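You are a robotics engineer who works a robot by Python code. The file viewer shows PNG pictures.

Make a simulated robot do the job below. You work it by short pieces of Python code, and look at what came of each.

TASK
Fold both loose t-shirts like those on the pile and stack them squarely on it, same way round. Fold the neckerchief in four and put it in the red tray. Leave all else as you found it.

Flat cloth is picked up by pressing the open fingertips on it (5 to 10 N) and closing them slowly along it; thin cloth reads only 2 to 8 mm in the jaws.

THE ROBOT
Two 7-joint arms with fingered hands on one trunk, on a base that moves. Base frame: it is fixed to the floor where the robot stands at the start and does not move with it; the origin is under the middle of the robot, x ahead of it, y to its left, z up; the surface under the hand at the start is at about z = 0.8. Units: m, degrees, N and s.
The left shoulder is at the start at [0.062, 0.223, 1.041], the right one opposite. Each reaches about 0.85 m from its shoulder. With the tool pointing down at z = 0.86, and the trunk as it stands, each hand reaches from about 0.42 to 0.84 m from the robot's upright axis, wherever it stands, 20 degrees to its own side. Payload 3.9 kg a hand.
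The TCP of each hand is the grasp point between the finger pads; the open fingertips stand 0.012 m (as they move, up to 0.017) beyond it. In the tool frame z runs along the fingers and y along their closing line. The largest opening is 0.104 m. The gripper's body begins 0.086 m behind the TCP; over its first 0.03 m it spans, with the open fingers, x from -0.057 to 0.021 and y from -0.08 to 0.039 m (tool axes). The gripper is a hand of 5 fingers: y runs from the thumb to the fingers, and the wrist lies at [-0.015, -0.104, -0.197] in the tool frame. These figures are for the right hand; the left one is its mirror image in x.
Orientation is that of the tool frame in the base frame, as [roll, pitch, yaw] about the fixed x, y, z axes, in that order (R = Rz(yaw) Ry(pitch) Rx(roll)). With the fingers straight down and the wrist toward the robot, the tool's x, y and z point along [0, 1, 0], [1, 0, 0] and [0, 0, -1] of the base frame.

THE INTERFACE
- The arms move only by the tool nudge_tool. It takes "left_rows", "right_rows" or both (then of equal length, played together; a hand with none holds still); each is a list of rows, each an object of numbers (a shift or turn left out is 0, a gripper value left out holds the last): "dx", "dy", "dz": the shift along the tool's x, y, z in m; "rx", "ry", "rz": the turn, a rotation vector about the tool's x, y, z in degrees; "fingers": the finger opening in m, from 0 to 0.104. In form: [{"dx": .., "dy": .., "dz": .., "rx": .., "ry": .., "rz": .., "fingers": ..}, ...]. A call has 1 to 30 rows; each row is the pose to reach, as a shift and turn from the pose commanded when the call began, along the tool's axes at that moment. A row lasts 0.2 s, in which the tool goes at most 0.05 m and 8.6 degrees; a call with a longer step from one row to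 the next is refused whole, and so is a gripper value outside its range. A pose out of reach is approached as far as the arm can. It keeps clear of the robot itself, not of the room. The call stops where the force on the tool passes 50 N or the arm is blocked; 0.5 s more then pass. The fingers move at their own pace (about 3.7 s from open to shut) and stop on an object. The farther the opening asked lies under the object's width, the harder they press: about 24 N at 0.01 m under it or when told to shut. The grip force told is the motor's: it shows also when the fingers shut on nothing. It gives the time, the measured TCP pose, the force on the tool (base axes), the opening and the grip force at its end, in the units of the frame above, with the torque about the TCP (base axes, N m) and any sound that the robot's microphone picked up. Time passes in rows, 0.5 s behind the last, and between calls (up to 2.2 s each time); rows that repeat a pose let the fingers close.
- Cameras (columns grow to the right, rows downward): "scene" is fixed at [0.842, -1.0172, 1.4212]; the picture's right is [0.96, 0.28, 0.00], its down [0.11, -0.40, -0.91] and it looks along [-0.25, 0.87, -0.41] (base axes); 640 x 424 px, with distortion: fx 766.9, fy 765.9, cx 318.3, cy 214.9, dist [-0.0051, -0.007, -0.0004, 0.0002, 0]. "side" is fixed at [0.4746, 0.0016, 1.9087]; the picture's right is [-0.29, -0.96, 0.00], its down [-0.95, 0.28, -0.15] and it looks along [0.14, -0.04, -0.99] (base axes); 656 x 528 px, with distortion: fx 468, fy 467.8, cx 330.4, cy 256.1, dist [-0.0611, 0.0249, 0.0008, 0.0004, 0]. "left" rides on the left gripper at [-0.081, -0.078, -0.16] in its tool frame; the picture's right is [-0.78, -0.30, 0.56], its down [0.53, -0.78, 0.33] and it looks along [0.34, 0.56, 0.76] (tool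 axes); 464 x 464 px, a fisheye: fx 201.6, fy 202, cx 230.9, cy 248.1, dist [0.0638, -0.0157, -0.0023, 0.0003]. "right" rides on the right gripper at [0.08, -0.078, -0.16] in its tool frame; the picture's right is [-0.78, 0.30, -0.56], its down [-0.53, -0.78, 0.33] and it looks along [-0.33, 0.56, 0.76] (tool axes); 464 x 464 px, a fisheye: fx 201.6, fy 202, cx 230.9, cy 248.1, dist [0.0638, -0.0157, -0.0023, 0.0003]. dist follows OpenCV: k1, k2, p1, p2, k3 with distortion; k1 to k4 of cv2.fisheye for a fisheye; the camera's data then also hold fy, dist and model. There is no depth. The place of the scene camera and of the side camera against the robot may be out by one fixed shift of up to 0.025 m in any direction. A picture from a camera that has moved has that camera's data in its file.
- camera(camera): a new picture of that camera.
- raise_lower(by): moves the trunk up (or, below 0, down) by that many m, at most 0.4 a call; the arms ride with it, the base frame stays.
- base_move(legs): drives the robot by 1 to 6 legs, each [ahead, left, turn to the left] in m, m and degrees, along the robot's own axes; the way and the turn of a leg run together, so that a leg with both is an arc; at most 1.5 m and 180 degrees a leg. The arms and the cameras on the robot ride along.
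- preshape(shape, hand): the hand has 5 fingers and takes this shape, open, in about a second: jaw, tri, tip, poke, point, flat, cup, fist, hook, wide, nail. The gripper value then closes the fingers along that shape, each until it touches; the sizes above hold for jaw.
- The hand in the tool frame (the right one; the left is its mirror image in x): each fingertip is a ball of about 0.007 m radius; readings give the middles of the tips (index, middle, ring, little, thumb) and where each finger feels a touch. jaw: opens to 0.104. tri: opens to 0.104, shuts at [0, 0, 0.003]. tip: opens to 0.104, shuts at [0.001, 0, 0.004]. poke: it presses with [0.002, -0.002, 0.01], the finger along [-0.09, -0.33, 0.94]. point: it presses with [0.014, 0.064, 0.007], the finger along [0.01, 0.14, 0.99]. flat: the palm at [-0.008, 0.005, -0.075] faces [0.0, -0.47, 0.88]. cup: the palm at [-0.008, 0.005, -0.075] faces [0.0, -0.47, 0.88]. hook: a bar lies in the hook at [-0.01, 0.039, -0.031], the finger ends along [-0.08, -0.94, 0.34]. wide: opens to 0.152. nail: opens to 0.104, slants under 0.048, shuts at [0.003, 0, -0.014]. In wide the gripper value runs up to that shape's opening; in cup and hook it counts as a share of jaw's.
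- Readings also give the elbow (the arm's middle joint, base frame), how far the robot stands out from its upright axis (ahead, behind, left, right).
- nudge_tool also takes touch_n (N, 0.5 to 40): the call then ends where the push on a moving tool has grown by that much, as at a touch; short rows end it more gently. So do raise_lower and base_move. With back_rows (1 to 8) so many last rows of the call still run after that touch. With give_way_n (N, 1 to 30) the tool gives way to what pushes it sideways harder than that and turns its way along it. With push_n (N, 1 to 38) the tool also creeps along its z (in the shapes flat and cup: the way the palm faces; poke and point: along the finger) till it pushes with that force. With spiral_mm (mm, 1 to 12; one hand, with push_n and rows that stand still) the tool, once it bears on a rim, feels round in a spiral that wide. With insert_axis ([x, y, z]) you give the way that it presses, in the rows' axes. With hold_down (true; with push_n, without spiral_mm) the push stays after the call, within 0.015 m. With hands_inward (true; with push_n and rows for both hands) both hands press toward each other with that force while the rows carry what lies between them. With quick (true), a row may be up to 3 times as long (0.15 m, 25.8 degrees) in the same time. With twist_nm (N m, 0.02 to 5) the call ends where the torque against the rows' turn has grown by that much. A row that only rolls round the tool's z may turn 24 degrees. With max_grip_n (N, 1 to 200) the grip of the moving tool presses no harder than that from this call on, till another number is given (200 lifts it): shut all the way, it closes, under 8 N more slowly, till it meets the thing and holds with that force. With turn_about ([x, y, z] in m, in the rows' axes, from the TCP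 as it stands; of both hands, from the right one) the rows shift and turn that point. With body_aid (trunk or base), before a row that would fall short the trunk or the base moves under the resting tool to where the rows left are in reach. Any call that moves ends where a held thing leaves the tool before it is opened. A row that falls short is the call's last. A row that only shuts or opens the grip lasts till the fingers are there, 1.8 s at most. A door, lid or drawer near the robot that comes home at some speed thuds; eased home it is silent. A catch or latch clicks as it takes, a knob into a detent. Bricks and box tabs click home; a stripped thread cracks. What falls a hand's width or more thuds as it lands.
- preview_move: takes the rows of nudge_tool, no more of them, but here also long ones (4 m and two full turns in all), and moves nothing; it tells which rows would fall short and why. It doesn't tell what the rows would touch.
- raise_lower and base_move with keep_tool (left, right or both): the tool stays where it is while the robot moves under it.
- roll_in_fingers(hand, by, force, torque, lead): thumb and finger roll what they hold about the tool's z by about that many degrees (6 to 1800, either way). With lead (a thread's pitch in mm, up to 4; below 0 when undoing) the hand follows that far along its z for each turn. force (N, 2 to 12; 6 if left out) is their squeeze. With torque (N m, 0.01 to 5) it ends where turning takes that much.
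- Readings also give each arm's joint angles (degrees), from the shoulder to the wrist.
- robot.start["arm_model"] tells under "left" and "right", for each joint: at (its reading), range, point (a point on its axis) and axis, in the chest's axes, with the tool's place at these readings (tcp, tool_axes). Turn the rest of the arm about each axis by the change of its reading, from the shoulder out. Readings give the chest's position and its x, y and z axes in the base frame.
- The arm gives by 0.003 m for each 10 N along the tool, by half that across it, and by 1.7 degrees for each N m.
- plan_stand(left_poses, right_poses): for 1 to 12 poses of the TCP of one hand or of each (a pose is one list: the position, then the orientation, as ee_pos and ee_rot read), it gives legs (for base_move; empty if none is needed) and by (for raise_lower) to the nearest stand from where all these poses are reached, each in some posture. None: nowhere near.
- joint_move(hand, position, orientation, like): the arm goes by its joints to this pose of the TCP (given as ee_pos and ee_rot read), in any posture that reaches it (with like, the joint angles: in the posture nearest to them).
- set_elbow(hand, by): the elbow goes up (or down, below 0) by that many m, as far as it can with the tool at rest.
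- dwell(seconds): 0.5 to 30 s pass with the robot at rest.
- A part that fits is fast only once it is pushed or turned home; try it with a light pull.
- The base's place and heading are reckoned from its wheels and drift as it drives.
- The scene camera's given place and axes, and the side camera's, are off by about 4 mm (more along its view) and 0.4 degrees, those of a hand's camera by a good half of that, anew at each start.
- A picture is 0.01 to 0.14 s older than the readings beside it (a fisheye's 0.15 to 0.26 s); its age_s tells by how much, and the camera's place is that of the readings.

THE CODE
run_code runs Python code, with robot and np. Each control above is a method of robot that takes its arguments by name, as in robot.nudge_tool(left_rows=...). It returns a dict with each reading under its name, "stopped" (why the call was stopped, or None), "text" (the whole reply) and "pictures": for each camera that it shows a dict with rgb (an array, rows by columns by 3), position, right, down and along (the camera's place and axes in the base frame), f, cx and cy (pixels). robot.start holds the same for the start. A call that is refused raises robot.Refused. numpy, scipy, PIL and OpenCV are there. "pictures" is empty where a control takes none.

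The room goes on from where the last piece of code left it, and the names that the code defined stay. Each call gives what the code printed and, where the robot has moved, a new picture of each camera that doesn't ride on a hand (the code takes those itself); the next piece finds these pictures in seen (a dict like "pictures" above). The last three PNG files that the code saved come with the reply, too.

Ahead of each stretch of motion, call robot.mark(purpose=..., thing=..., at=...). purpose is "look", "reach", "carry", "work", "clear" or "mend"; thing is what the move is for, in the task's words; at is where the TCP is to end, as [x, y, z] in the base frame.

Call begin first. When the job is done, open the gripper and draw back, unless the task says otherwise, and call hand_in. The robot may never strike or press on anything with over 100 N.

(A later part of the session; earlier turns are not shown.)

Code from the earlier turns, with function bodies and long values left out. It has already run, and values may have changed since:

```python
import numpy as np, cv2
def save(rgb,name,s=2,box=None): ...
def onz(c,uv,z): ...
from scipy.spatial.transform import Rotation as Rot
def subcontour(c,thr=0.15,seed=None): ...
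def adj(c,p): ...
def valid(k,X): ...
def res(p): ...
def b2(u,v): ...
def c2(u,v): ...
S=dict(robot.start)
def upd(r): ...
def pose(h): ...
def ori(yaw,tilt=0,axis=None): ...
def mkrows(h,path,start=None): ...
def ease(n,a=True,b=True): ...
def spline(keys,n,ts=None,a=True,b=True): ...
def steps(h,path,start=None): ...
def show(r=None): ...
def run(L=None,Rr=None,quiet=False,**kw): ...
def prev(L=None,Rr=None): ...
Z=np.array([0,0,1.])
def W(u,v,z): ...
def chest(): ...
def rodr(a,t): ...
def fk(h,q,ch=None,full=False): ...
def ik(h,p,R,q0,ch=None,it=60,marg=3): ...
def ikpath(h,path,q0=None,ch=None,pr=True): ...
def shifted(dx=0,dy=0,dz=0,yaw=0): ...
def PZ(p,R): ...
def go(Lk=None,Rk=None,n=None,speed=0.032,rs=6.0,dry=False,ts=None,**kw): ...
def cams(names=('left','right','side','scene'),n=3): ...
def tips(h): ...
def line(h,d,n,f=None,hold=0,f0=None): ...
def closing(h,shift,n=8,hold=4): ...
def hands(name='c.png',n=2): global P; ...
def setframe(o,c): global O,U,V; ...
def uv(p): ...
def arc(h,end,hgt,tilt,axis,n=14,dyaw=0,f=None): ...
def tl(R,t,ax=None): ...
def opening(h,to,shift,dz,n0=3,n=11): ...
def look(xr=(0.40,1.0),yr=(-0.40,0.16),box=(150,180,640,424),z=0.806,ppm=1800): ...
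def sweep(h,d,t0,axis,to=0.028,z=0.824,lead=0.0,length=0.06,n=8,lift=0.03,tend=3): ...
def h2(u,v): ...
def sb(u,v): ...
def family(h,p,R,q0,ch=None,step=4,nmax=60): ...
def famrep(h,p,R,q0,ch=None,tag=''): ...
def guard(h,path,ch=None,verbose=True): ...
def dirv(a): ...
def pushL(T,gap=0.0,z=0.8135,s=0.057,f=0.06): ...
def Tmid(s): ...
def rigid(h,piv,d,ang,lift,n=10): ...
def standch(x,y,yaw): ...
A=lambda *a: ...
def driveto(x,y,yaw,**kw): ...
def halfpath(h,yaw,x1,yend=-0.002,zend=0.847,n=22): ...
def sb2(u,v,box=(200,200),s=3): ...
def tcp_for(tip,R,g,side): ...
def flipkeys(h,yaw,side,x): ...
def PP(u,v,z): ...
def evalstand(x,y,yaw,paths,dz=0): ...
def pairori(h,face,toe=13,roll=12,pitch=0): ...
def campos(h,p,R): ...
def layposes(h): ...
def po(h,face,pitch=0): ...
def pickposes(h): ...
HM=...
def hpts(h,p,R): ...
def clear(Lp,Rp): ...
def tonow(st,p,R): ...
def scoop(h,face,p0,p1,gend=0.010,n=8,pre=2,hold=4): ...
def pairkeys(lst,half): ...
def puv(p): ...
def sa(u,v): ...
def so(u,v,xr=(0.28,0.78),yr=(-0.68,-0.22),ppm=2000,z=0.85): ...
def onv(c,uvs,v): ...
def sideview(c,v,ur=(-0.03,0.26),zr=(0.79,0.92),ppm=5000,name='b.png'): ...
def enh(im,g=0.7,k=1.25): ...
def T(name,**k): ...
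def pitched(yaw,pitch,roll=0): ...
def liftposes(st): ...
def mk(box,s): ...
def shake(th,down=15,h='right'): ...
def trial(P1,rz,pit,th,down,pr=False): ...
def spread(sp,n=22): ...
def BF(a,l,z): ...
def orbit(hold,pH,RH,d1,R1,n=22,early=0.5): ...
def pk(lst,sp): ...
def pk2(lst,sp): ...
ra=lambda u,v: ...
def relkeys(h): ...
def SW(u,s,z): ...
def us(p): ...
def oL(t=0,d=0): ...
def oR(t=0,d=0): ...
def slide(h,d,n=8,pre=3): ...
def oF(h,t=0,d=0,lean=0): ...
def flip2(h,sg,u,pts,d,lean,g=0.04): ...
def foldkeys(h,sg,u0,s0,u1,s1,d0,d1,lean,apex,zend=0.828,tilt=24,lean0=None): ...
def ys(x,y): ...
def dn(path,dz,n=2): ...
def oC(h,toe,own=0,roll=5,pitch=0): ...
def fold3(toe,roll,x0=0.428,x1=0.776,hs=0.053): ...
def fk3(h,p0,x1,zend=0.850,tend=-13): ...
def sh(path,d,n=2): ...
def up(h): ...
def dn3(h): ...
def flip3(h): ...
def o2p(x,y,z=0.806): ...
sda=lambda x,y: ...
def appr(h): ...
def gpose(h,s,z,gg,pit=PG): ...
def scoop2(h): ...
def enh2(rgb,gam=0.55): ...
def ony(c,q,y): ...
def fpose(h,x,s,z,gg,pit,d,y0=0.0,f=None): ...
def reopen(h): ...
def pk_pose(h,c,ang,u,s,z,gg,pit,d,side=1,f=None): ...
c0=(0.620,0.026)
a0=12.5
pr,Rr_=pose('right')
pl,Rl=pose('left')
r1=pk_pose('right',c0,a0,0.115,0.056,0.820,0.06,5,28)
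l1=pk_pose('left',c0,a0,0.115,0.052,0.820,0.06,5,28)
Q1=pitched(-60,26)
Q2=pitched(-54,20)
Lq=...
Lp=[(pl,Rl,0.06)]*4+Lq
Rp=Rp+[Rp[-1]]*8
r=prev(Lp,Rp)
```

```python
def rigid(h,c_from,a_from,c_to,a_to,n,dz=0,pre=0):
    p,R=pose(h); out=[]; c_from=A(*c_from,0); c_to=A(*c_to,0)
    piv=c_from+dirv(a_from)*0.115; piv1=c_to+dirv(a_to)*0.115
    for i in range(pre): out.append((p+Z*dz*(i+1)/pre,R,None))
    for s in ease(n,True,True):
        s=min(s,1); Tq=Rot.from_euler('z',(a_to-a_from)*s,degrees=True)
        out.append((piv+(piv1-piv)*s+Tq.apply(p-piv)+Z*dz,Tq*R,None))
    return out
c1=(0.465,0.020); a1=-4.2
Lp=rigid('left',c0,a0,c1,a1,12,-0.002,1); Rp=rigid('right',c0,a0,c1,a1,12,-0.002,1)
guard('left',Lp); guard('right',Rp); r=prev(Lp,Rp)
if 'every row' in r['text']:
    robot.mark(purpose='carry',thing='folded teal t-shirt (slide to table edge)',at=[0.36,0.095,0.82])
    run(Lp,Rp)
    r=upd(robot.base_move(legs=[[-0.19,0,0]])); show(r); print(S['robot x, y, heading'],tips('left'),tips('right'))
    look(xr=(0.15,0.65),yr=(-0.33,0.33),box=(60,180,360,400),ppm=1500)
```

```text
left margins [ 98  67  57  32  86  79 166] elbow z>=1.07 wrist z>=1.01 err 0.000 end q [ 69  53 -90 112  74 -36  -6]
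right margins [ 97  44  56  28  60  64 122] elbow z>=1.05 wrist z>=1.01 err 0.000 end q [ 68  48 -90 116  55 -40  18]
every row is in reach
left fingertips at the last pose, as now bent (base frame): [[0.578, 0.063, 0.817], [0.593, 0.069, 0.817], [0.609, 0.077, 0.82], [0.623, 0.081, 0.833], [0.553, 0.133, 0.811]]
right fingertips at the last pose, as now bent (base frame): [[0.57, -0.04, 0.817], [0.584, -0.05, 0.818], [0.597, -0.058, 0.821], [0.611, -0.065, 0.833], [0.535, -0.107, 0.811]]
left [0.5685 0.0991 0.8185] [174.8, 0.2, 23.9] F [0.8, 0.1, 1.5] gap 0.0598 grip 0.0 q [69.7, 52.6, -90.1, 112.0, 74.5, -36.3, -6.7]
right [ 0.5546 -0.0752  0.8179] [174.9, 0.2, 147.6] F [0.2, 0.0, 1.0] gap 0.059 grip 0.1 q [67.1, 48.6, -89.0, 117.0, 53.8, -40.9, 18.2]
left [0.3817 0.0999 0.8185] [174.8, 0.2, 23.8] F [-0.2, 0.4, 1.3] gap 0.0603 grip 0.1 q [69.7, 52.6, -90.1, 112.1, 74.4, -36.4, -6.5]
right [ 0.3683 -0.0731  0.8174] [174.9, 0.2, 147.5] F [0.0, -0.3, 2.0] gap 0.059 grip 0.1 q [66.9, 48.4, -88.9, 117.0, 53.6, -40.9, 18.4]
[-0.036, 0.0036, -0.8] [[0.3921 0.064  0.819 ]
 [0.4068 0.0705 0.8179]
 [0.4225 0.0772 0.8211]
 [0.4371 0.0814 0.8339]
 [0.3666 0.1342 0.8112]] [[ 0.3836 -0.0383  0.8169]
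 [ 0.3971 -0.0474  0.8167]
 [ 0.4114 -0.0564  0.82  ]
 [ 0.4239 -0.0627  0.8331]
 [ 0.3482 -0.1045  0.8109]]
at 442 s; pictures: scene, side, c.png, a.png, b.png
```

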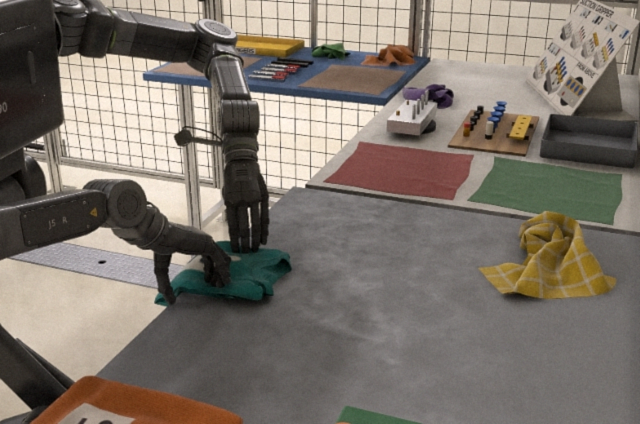

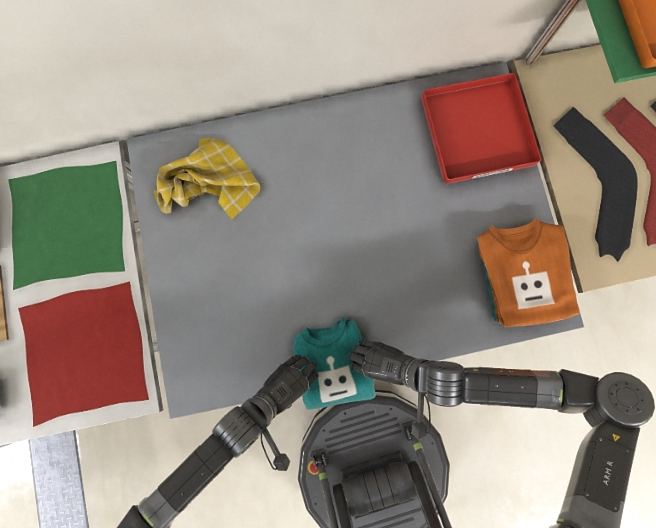

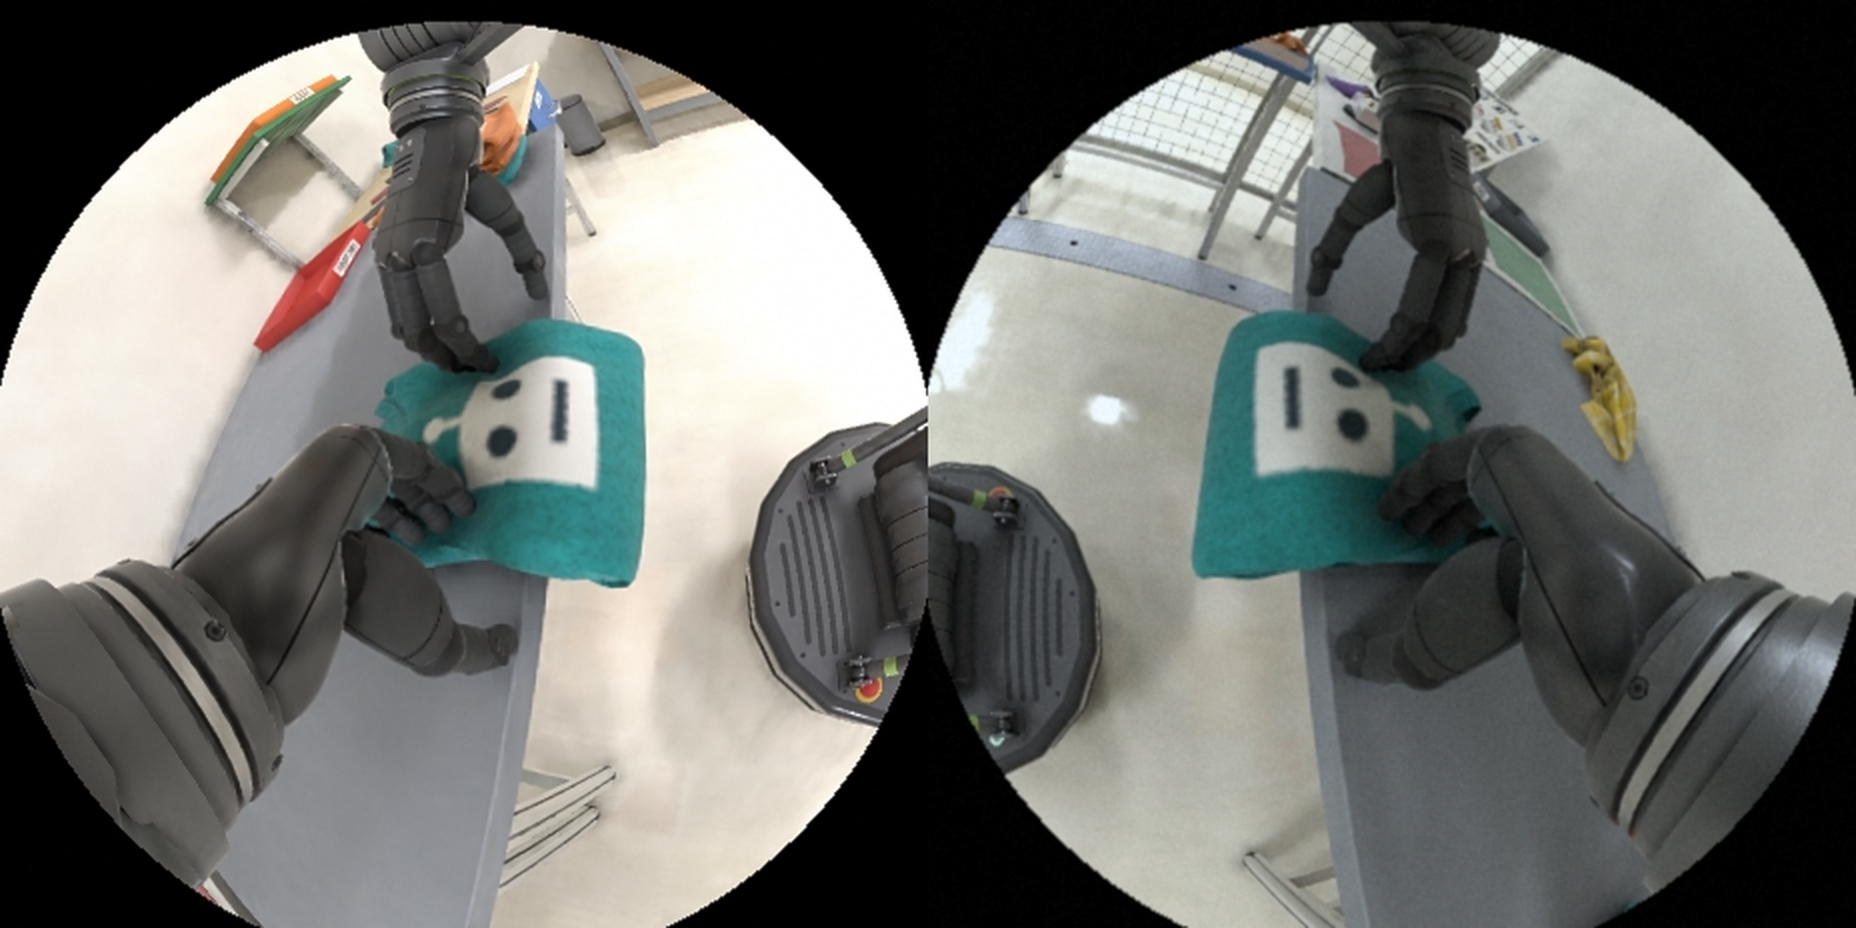

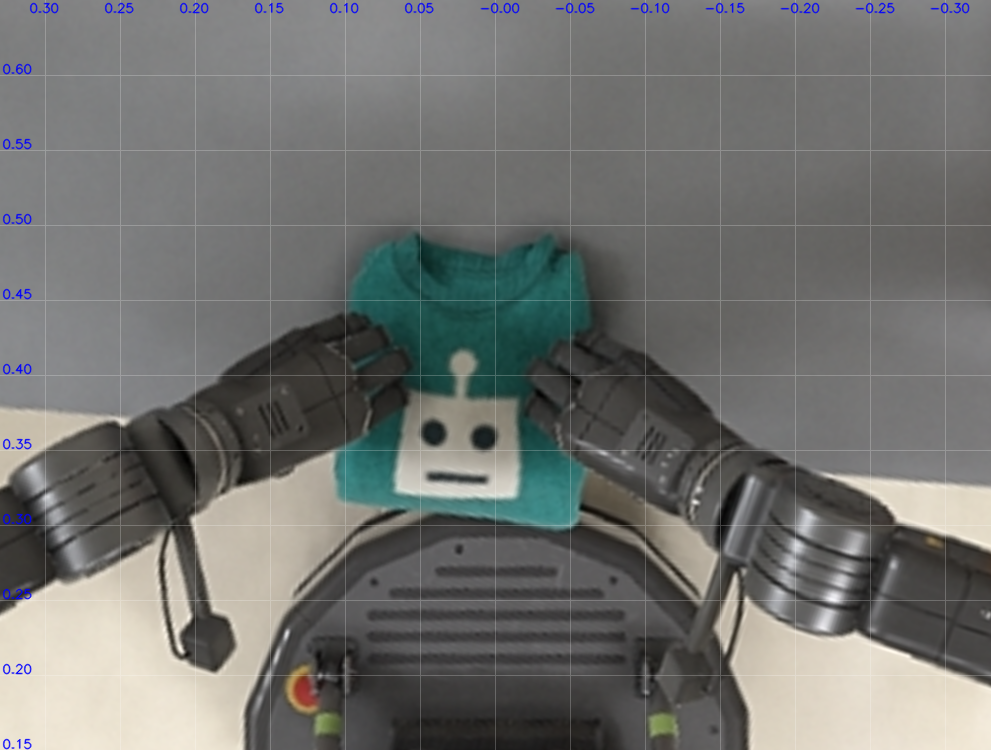

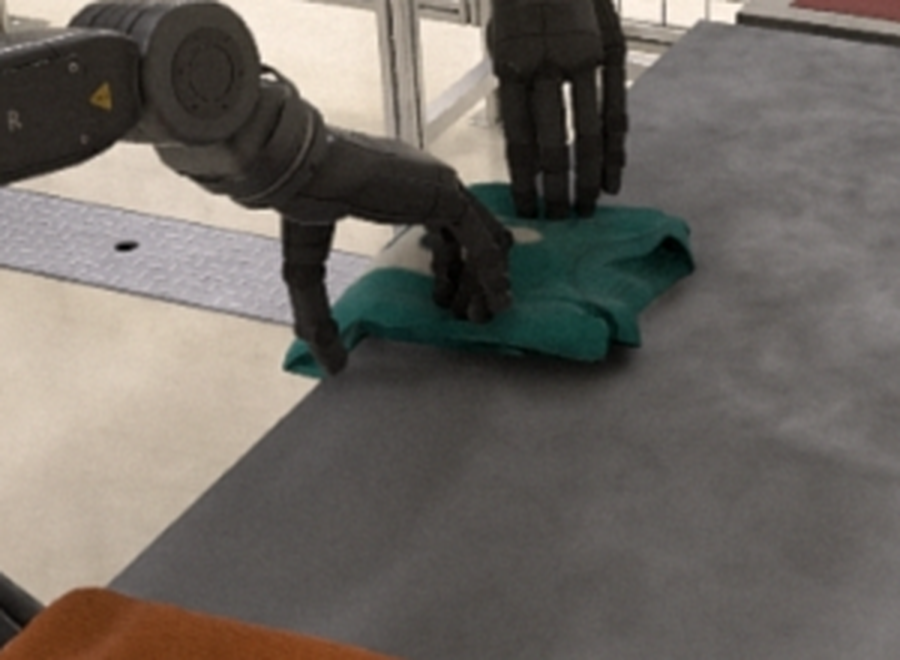

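```python
P=cams(n=5)
save(enh2(P['left']['rgb'],0.8),'a.png',5,(200,130,360,460))
save(enh2(P['right']['rgb'],0.7),'b.png',5,(100,130,260,460))
T('nearL corner',l=(628,583),r=(1243,318)); T('nearR corner',l=(640,345),r=(1197,574))
T('mouthL',l=(559,441),r=(1290,368)); T('mouthR',l=(561,381),r=(1293,428)); T('eyeL',l=(501,441),r=(1345,375)); T('eyeR',l=(507,388),r=(1352,425))
```

```text
nearL corner [0.315 0.105 0.788] [array([-2.3, -0.1]), array([-1.6, -0.2])]
nearR corner [ 0.292 -0.059  0.768] [array([-0.1,  0. ]), array([-0.1, -0. ])]
mouthL [0.334 0.04  0.818] [array([0.7, 0. ]), array([ 0.6, -0. ])]
mouthR [0.332 0.001 0.818] [array([0.4, 0. ]), array([ 0.4, -0. ])]
eyeL [0.363 0.036 0.826] [array([0.1, 0. ]), array([ 0.1, -0. ])]
eyeR [0.361 0.002 0.827] [array([ 0., -0.]), array([ 0., -0.])]
at 442 s; pictures: a.png, b.png
```

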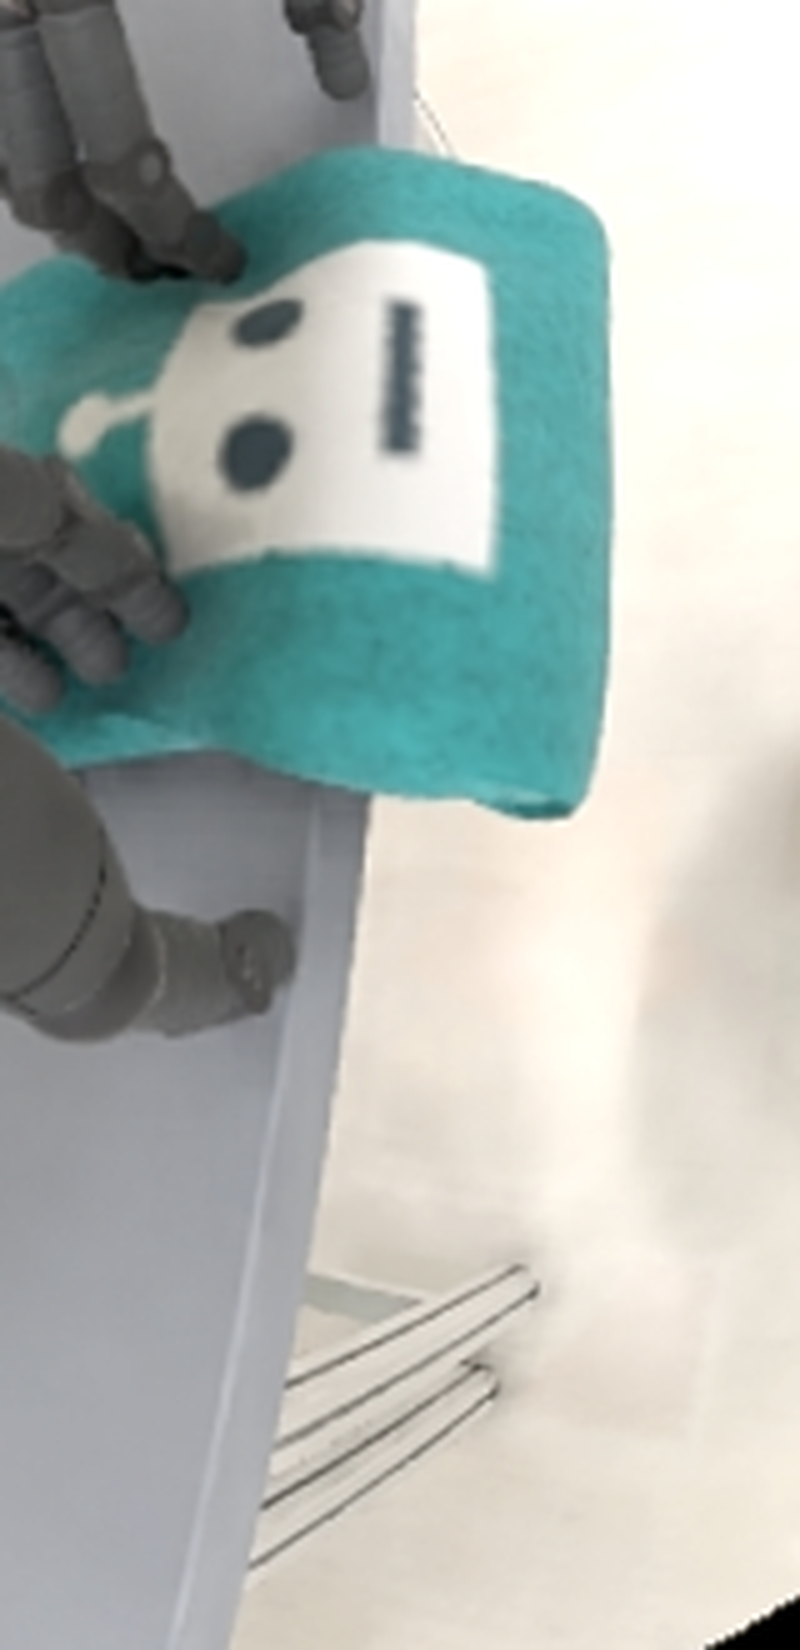

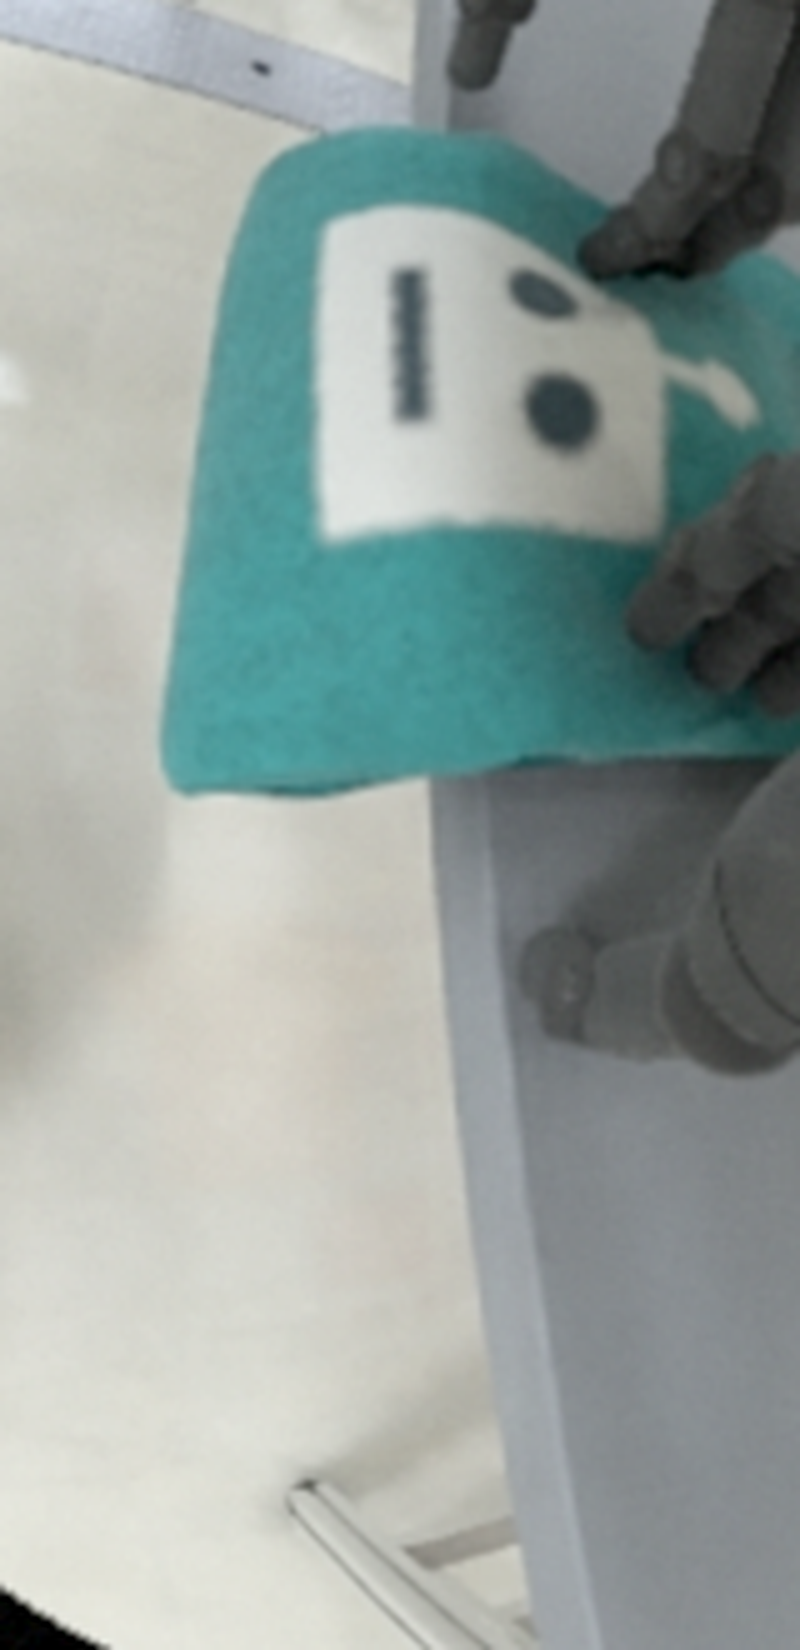

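```python
la5=mk((200,130,360,460),5); ra5=mk((100,130,260,460),5)
pts=[onz(P['left'],la5(*q),0.801)[0] for q in [(381,20),(380,130),(316,820),(282,1080),(240,1350),(180,1620)]]+[onz(P['right'],ra5(*q),0.801)[0] for q in [(449,20),(450,120),(487,800),(510,1080),(545,1350),(595,1620)]]
pts=np.array(pts); print(np.round(pts[:,:2],3)); EK=np.polyfit(pts[:,1],pts[:,0],1); print(EK,np.degrees(np.arctan(EK[0])))
print('Ledge',[np.round(onz(P['left'],la5(*q),z)[0],3) for q,z in [((230,752),0.82),((330,790),0.815),((450,800),0.80)]])
print('Redge',[np.round(onz(P['right'],ra5(*q),z)[0],3) for q,z in [((640,757),0.815),((520,760),0.815),((400,780),0.80)]])
print(HM)
```

```text
[[ 0.338 -0.14 ]
 [ 0.342 -0.084]
 [ 0.36   0.106]
 [ 0.364  0.155]
 [ 0.368  0.207]
 [ 0.374  0.266]
 [ 0.366  0.17 ]
 [ 0.361  0.119]
 [ 0.344 -0.072]
 [ 0.339 -0.124]
 [ 0.334 -0.174]
 [ 0.329 -0.231]]
[0.0901 0.3501] 5.149770879443061
Ledge [array([0.368, 0.097, 0.82 ]), array([0.35 , 0.105, 0.815]), array([0.333, 0.104, 0.8  ])]
Redge [array([ 0.372, -0.068,  0.815]), array([ 0.345, -0.067,  0.815]), array([ 0.327, -0.067,  0.8  ])]
[[-0.015  0.022 -0.025  0.028]
 [-0.017  0.03  -0.07   0.04 ]
 [-0.017 -0.015 -0.11   0.042]
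 [ 0.    -0.03  -0.03   0.018]
 [ 0.    -0.035 -0.075  0.025]
 [-0.015 -0.06  -0.155  0.038]
 [-0.015 -0.104 -0.197  0.048]
 [ 0.08  -0.078 -0.16   0.025]
 [ 0.04  -0.085 -0.17   0.012]]
at 442 s; pictures: none, as the robot has not moved
```

```python
ea=-5.15; E0=A(0.3517,0.019,0)
def tb(h,path):
    "least clearance of the hand's spheres to the table top slab"
    out=[]
    for p,R,_ in path:
        x=hpts(h,p,R); e=(x-E0)@dirv(ea); dz=np.maximum(np.maximum(x[:,2]-0.801,0.765-x[:,2]),0); de=np.maximum(-e,0)
        out.append((np.hypot(de,dz)-HM[:,3]).min())
    return np.round(out,3)
def ep(h,e,s,z,gg,pit,d,f=None): return pk_pose(h,E0[:2],ea,e,s,z,gg,pit,d,side=-1,f=f)
d0=-0.016*dirv(ea)
Lp=slide('left',d0,3,0); Rp=slide('right',d0,3,0)
ks=[ep('left',-0.019,0.118,0.790,0.072,32,31,0.094),ep('left',-0.018,0.108,0.748,0.092,60,35,0.094),ep('left',-0.014,0.085,0.742,0.094,65,35,0.094),ep('left',-0.013,0.054,0.744,0.094,67,35,0.094)]
Lp+=spline([Lp[-1]]+ks,19,[0,5,11,14,18]); Rp+=[Rp[-1]]*19
guard('left',Lp); print(clear(Lp,Rp),tb('left',Lp),steps('left',Lp)); r=prev(Lp,Rp)
o=ikpath('left',Lp,pr=False); print(np.round(o[-1][3],3))
```

```text
left margins [63 49 56 28 17 68 48] elbow z>=0.86 wrist z>=0.78 err 0.000 end q [  -3   26  -23   92  147  -46 -124]
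[0.068 0.068 0.068 0.07  0.074 0.08  0.088 0.097 0.106 0.11  0.114 0.119
 0.123 0.127 0.127 0.12  0.112 0.105 0.098 0.093 0.089 0.087] [ 0.016  0.016  0.016  0.017  0.018  0.019  0.02   0.018  0.016  0.013
  0.01   0.009  0.004 -0.    -0.003 -0.005 -0.005 -0.005 -0.005 -0.004
 -0.004 -0.003] [np.float64(0.009265555064128137), np.float64(6.216234791005202)]
every row is in reach
left fingertips at the last pose, as now bent (base frame): [[0.357, 0.041, 0.828], [0.371, 0.048, 0.828], [0.384, 0.059, 0.829], [0.392, 0.076, 0.837], [0.346, 0.069, 0.759]]
right fingertips at the last pose, as now bent (base frame): [[0.367, -0.037, 0.817], [0.382, -0.046, 0.817], [0.395, -0.055, 0.821], [0.409, -0.062, 0.834], [0.332, -0.104, 0.812]]
[[-0.011  0.155  1.158]
 [-0.01   0.224  1.158]
 [-0.017  0.268  1.071]
 [-0.017  0.363  0.861]
 [ 0.069  0.335  0.822]
 [ 0.255  0.259  0.777]
 [ 0.281  0.213  0.79 ]]
at 442 s; pictures: scene, side
```

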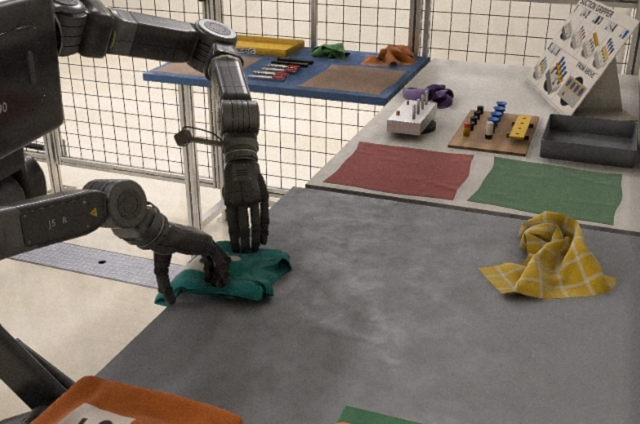

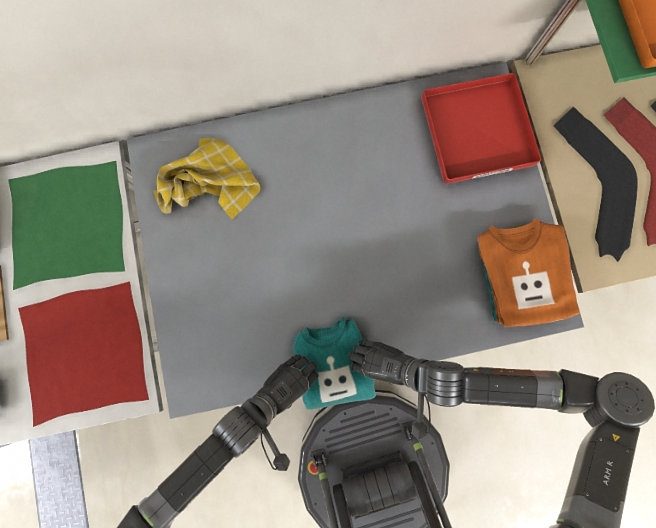

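```python
for i in (12,15,18,21):
    p,R,_=Lp[i]; x=hpts('left',p,R); e=(x-E0)@dirv(ea); dz=np.maximum(np.maximum(x[:,2]-0.801,0.765-x[:,2]),0); de=np.maximum(-e,0)
    print(i,np.round(np.hypot(de,dz)-HM[:,3],3))
    # corners of the told body box, little-finger side
    C=np.array([[0.057,y,z] for y in(-0.08,-0.04,0.039) for z in(-0.086,-0.116)]); w=p+R.apply(C); print('   ',np.round(np.c_[(w-E0)@dirv(ea),w[:,2]],3).tolist())
```

```text
12 [0.004 0.026 0.027 0.01  0.027 0.055 0.072 0.147 0.134]
    [[-0.022, 0.788], [-0.036, 0.805], [-0.009, 0.82], [-0.023, 0.838], [0.017, 0.883], [0.004, 0.901]]
15 [-0.005  0.014  0.015  0.009  0.026  0.049  0.071  0.146  0.133]
    [[-0.022, 0.76], [-0.037, 0.774], [-0.011, 0.796], [-0.027, 0.81], [0.009, 0.867], [-0.006, 0.88]]
18 [-0.005  0.012  0.013  0.007  0.025  0.047  0.07   0.145  0.132]
    [[-0.019, 0.755], [-0.035, 0.767], [-0.01, 0.792], [-0.026, 0.804], [0.008, 0.864], [-0.008, 0.876]]
21 [-0.003  0.013  0.014  0.007  0.025  0.048  0.07   0.145  0.132]
    [[-0.02, 0.756], [-0.035, 0.767], [-0.011, 0.793], [-0.026, 0.804], [0.007, 0.865], [-0.009, 0.877]]
at 442 s; pictures: none, as the robot has not moved
```

```python
robot.mark(purpose='reach',thing='folded teal t-shirt (left thumb under it)',at=[float(v) for v in Lp[-1][0]])
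run(Lp,Rp); print(tips('left'),tips('right'),S['left_elbow'])
look(xr=(0.15,0.65),yr=(-0.33,0.33),box=(60,180,360,400),ppm=1500)
```

```text
left [0.3512 0.0586 0.7963] [113.2, 0.2, 29.7] F [0.2, -0.1, -0.2] gap 0.0949 grip 0.0 q [-4.1, 23.6, -18.6, 93.1, 140.8, -47.6, -119.5]
right [ 0.3525 -0.0718  0.8177] [174.9, 0.2, 147.5] F [-0.3, -0.4, 1.7] gap 0.0598 grip 0.0 q [65.6, 49.2, -88.5, 120.0, 50.6, -42.1, 21.0]
[[0.3587 0.0339 0.8434]
 [0.372  0.0431 0.8445]
 [0.3864 0.0538 0.8469]
 [0.3912 0.075  0.8518]
 [0.3421 0.075  0.7441]] [[ 0.3678 -0.037   0.8172]
 [ 0.3813 -0.0461  0.817 ]
 [ 0.3956 -0.0551  0.8203]
 [ 0.4081 -0.0614  0.8334]
 [ 0.3324 -0.1032  0.8112]] [-0.025, 0.35, 0.855]
at 447 s; pictures: scene, side, c.png, a.png, b.png
```

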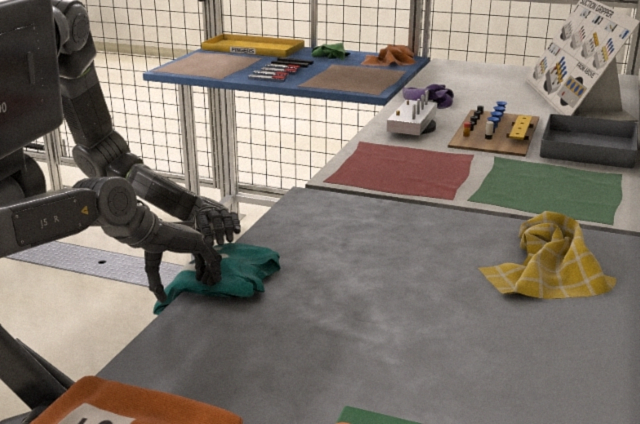

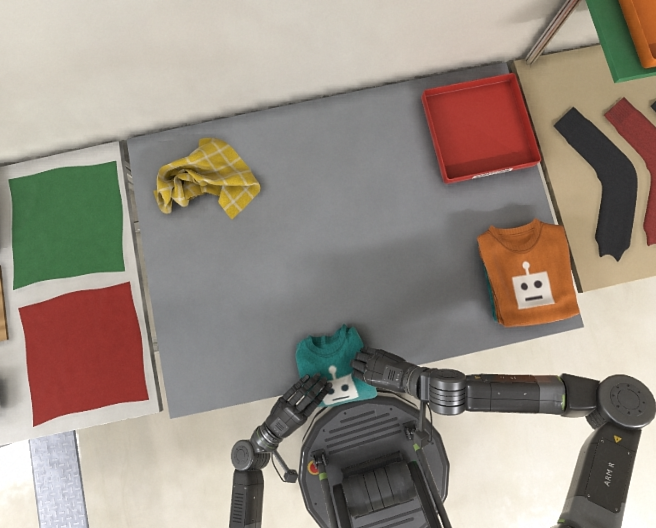

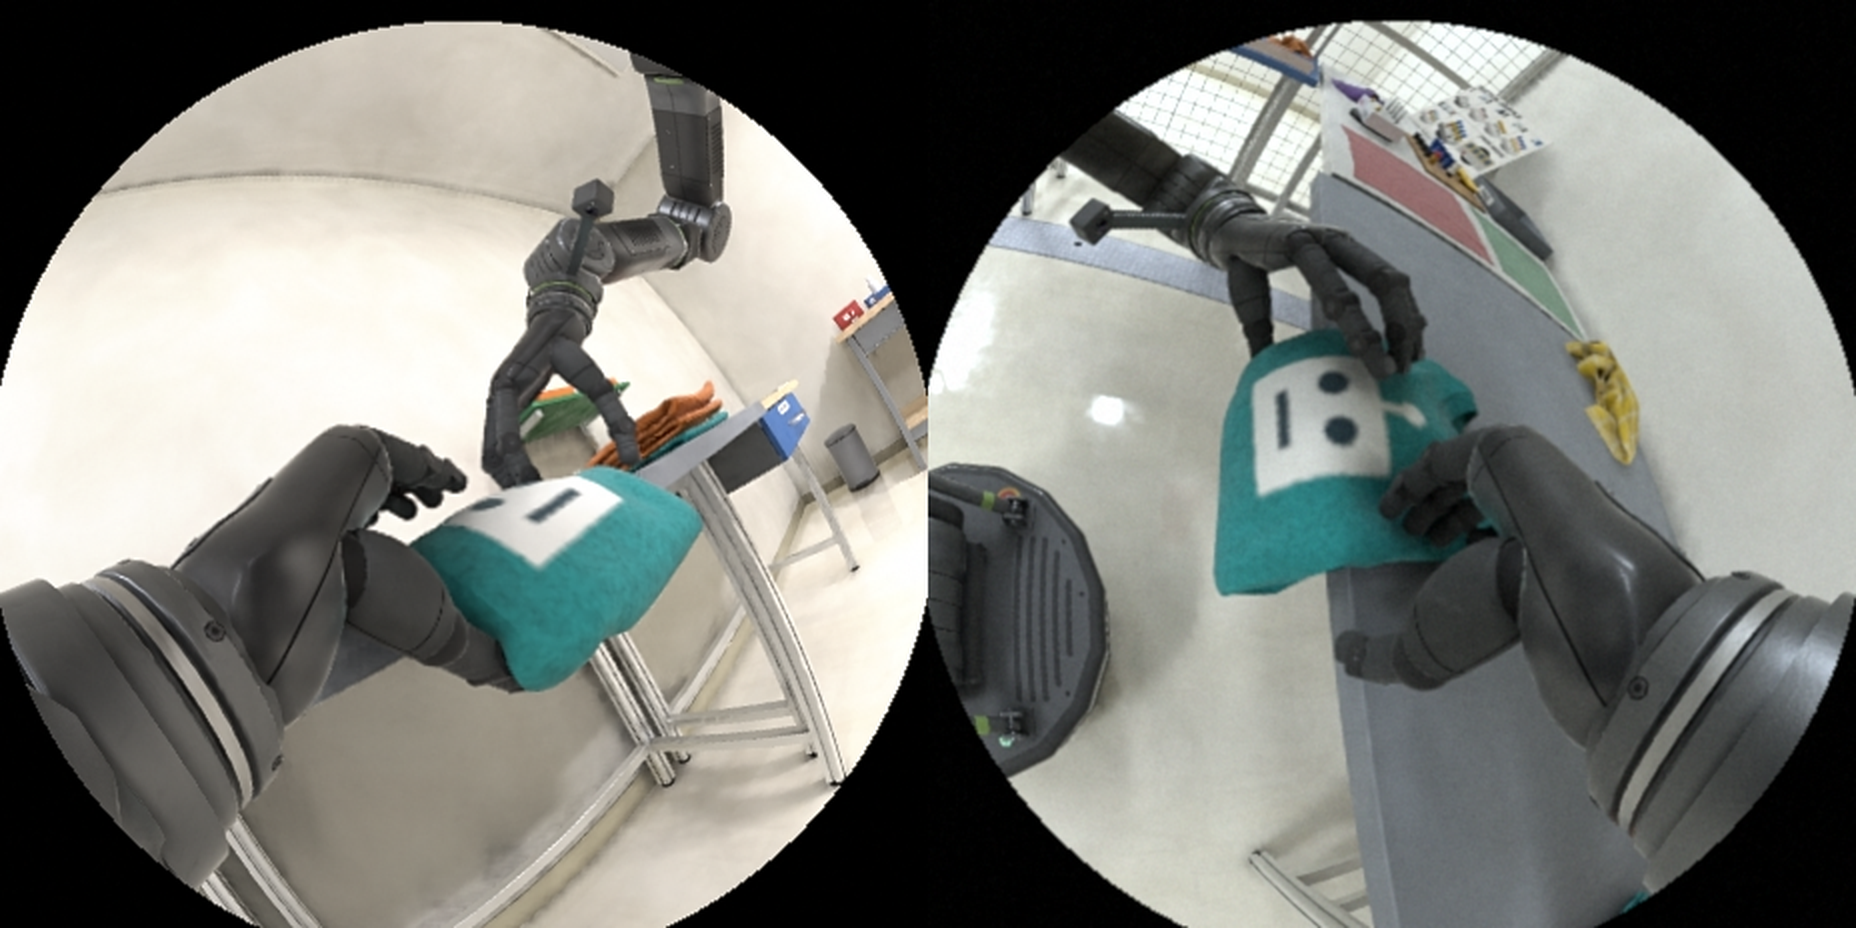

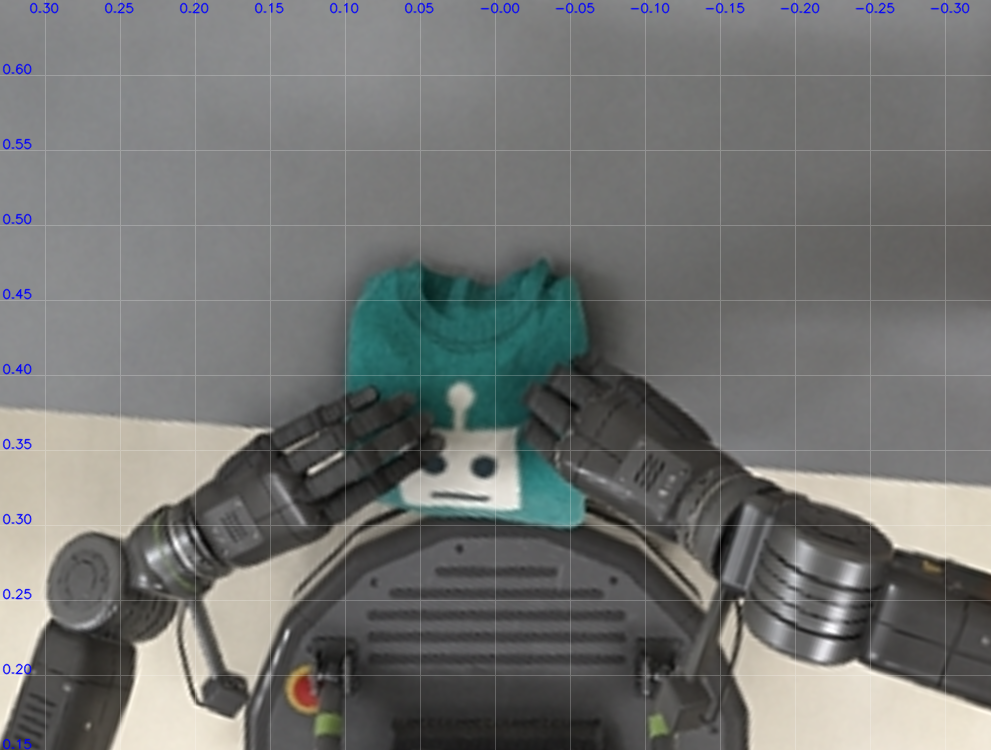

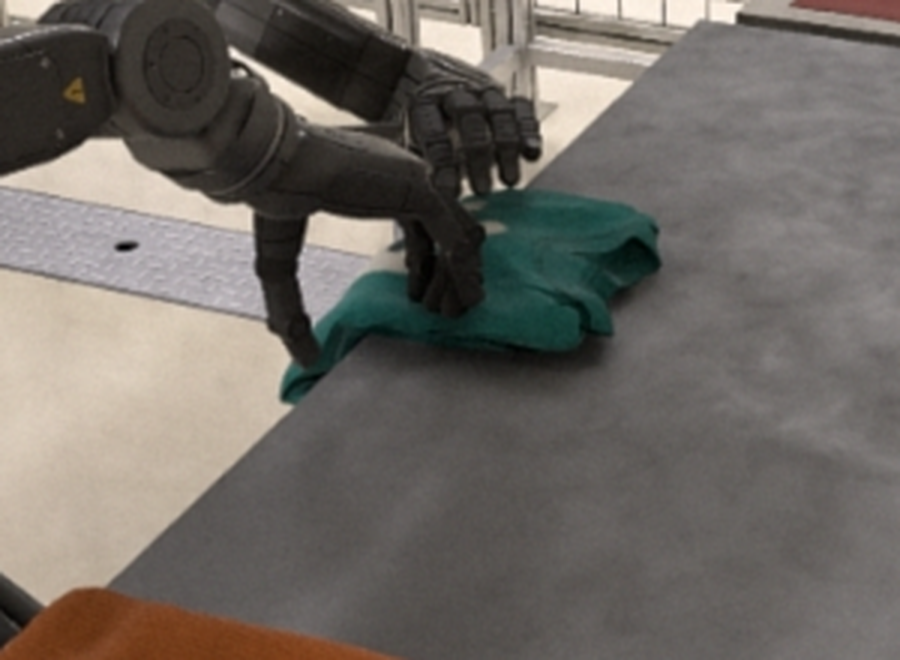

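```python
def rise(h,s0,z0,g0,p0,d):
    out=[]; n=15
    for i in range(1,n+1):
        k=i/n; gg=g0+(0.013-g0)*k
        p,R,_=ep(h,-0.0135-0.002*np.sin(np.pi*k),s0+(0.052-s0)*k,z0+(0.806-z0)*k,gg,p0+(62-p0)*k,d)
        out.append((p,R,max(gg-0.004,0) if i<n-1 else 0.0))
    return out+[out[-1]]*3
Lp=rise('left',0.054,0.744,0.094,67,35)
guard('left',Lp); r=prev(Lp,None)
if 'every row' in r['text']:
    robot.mark(purpose='work',thing='folded teal t-shirt (grip left side)',at=[float(v) for v in Lp[-1][0]])
    run(Lp,None,max_grip_n=14); print(tips('left'))
    look(xr=(0.15,0.65),yr=(-0.33,0.33),box=(60,180,360,400),ppm=1500)
```

```text
left margins [ 61  47 127  42  23  68  53] elbow z>=0.86 wrist z>=0.78 err 0.000 end q [  -5   31  -20  102  139  -39 -112]
every row is in reach
left fingertips at the last pose, as now bent (base frame): [[0.354, 0.042, 0.865], [0.369, 0.051, 0.866], [0.382, 0.061, 0.868], [0.387, 0.083, 0.874], [0.334, 0.09, 0.769]]
left [0.3455 0.0691 0.8192] [117.6, -0.4, 29.9] F [-0.3, -0.5, 0.7] gap 0.0 grip 14.4 q [-5.3, 30.3, -19.9, 102.1, 138.8, -39.4, -113.2]
right [ 0.3525 -0.0717  0.8177] [174.9, 0.2, 147.5] F [-0.4, 0.0, 1.3] gap 0.059 grip 0.0 q [65.6, 49.2, -88.5, 120.0, 50.6, -42.1, 21.0]
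[[0.3428 0.0598 0.8221]
 [0.3596 0.0679 0.822 ]
 [0.3707 0.0823 0.8209]
 [0.3776 0.0986 0.8266]
 [0.3434 0.0723 0.8035]]
at 453 s; pictures: scene, side, c.png, a.png, b.png
```

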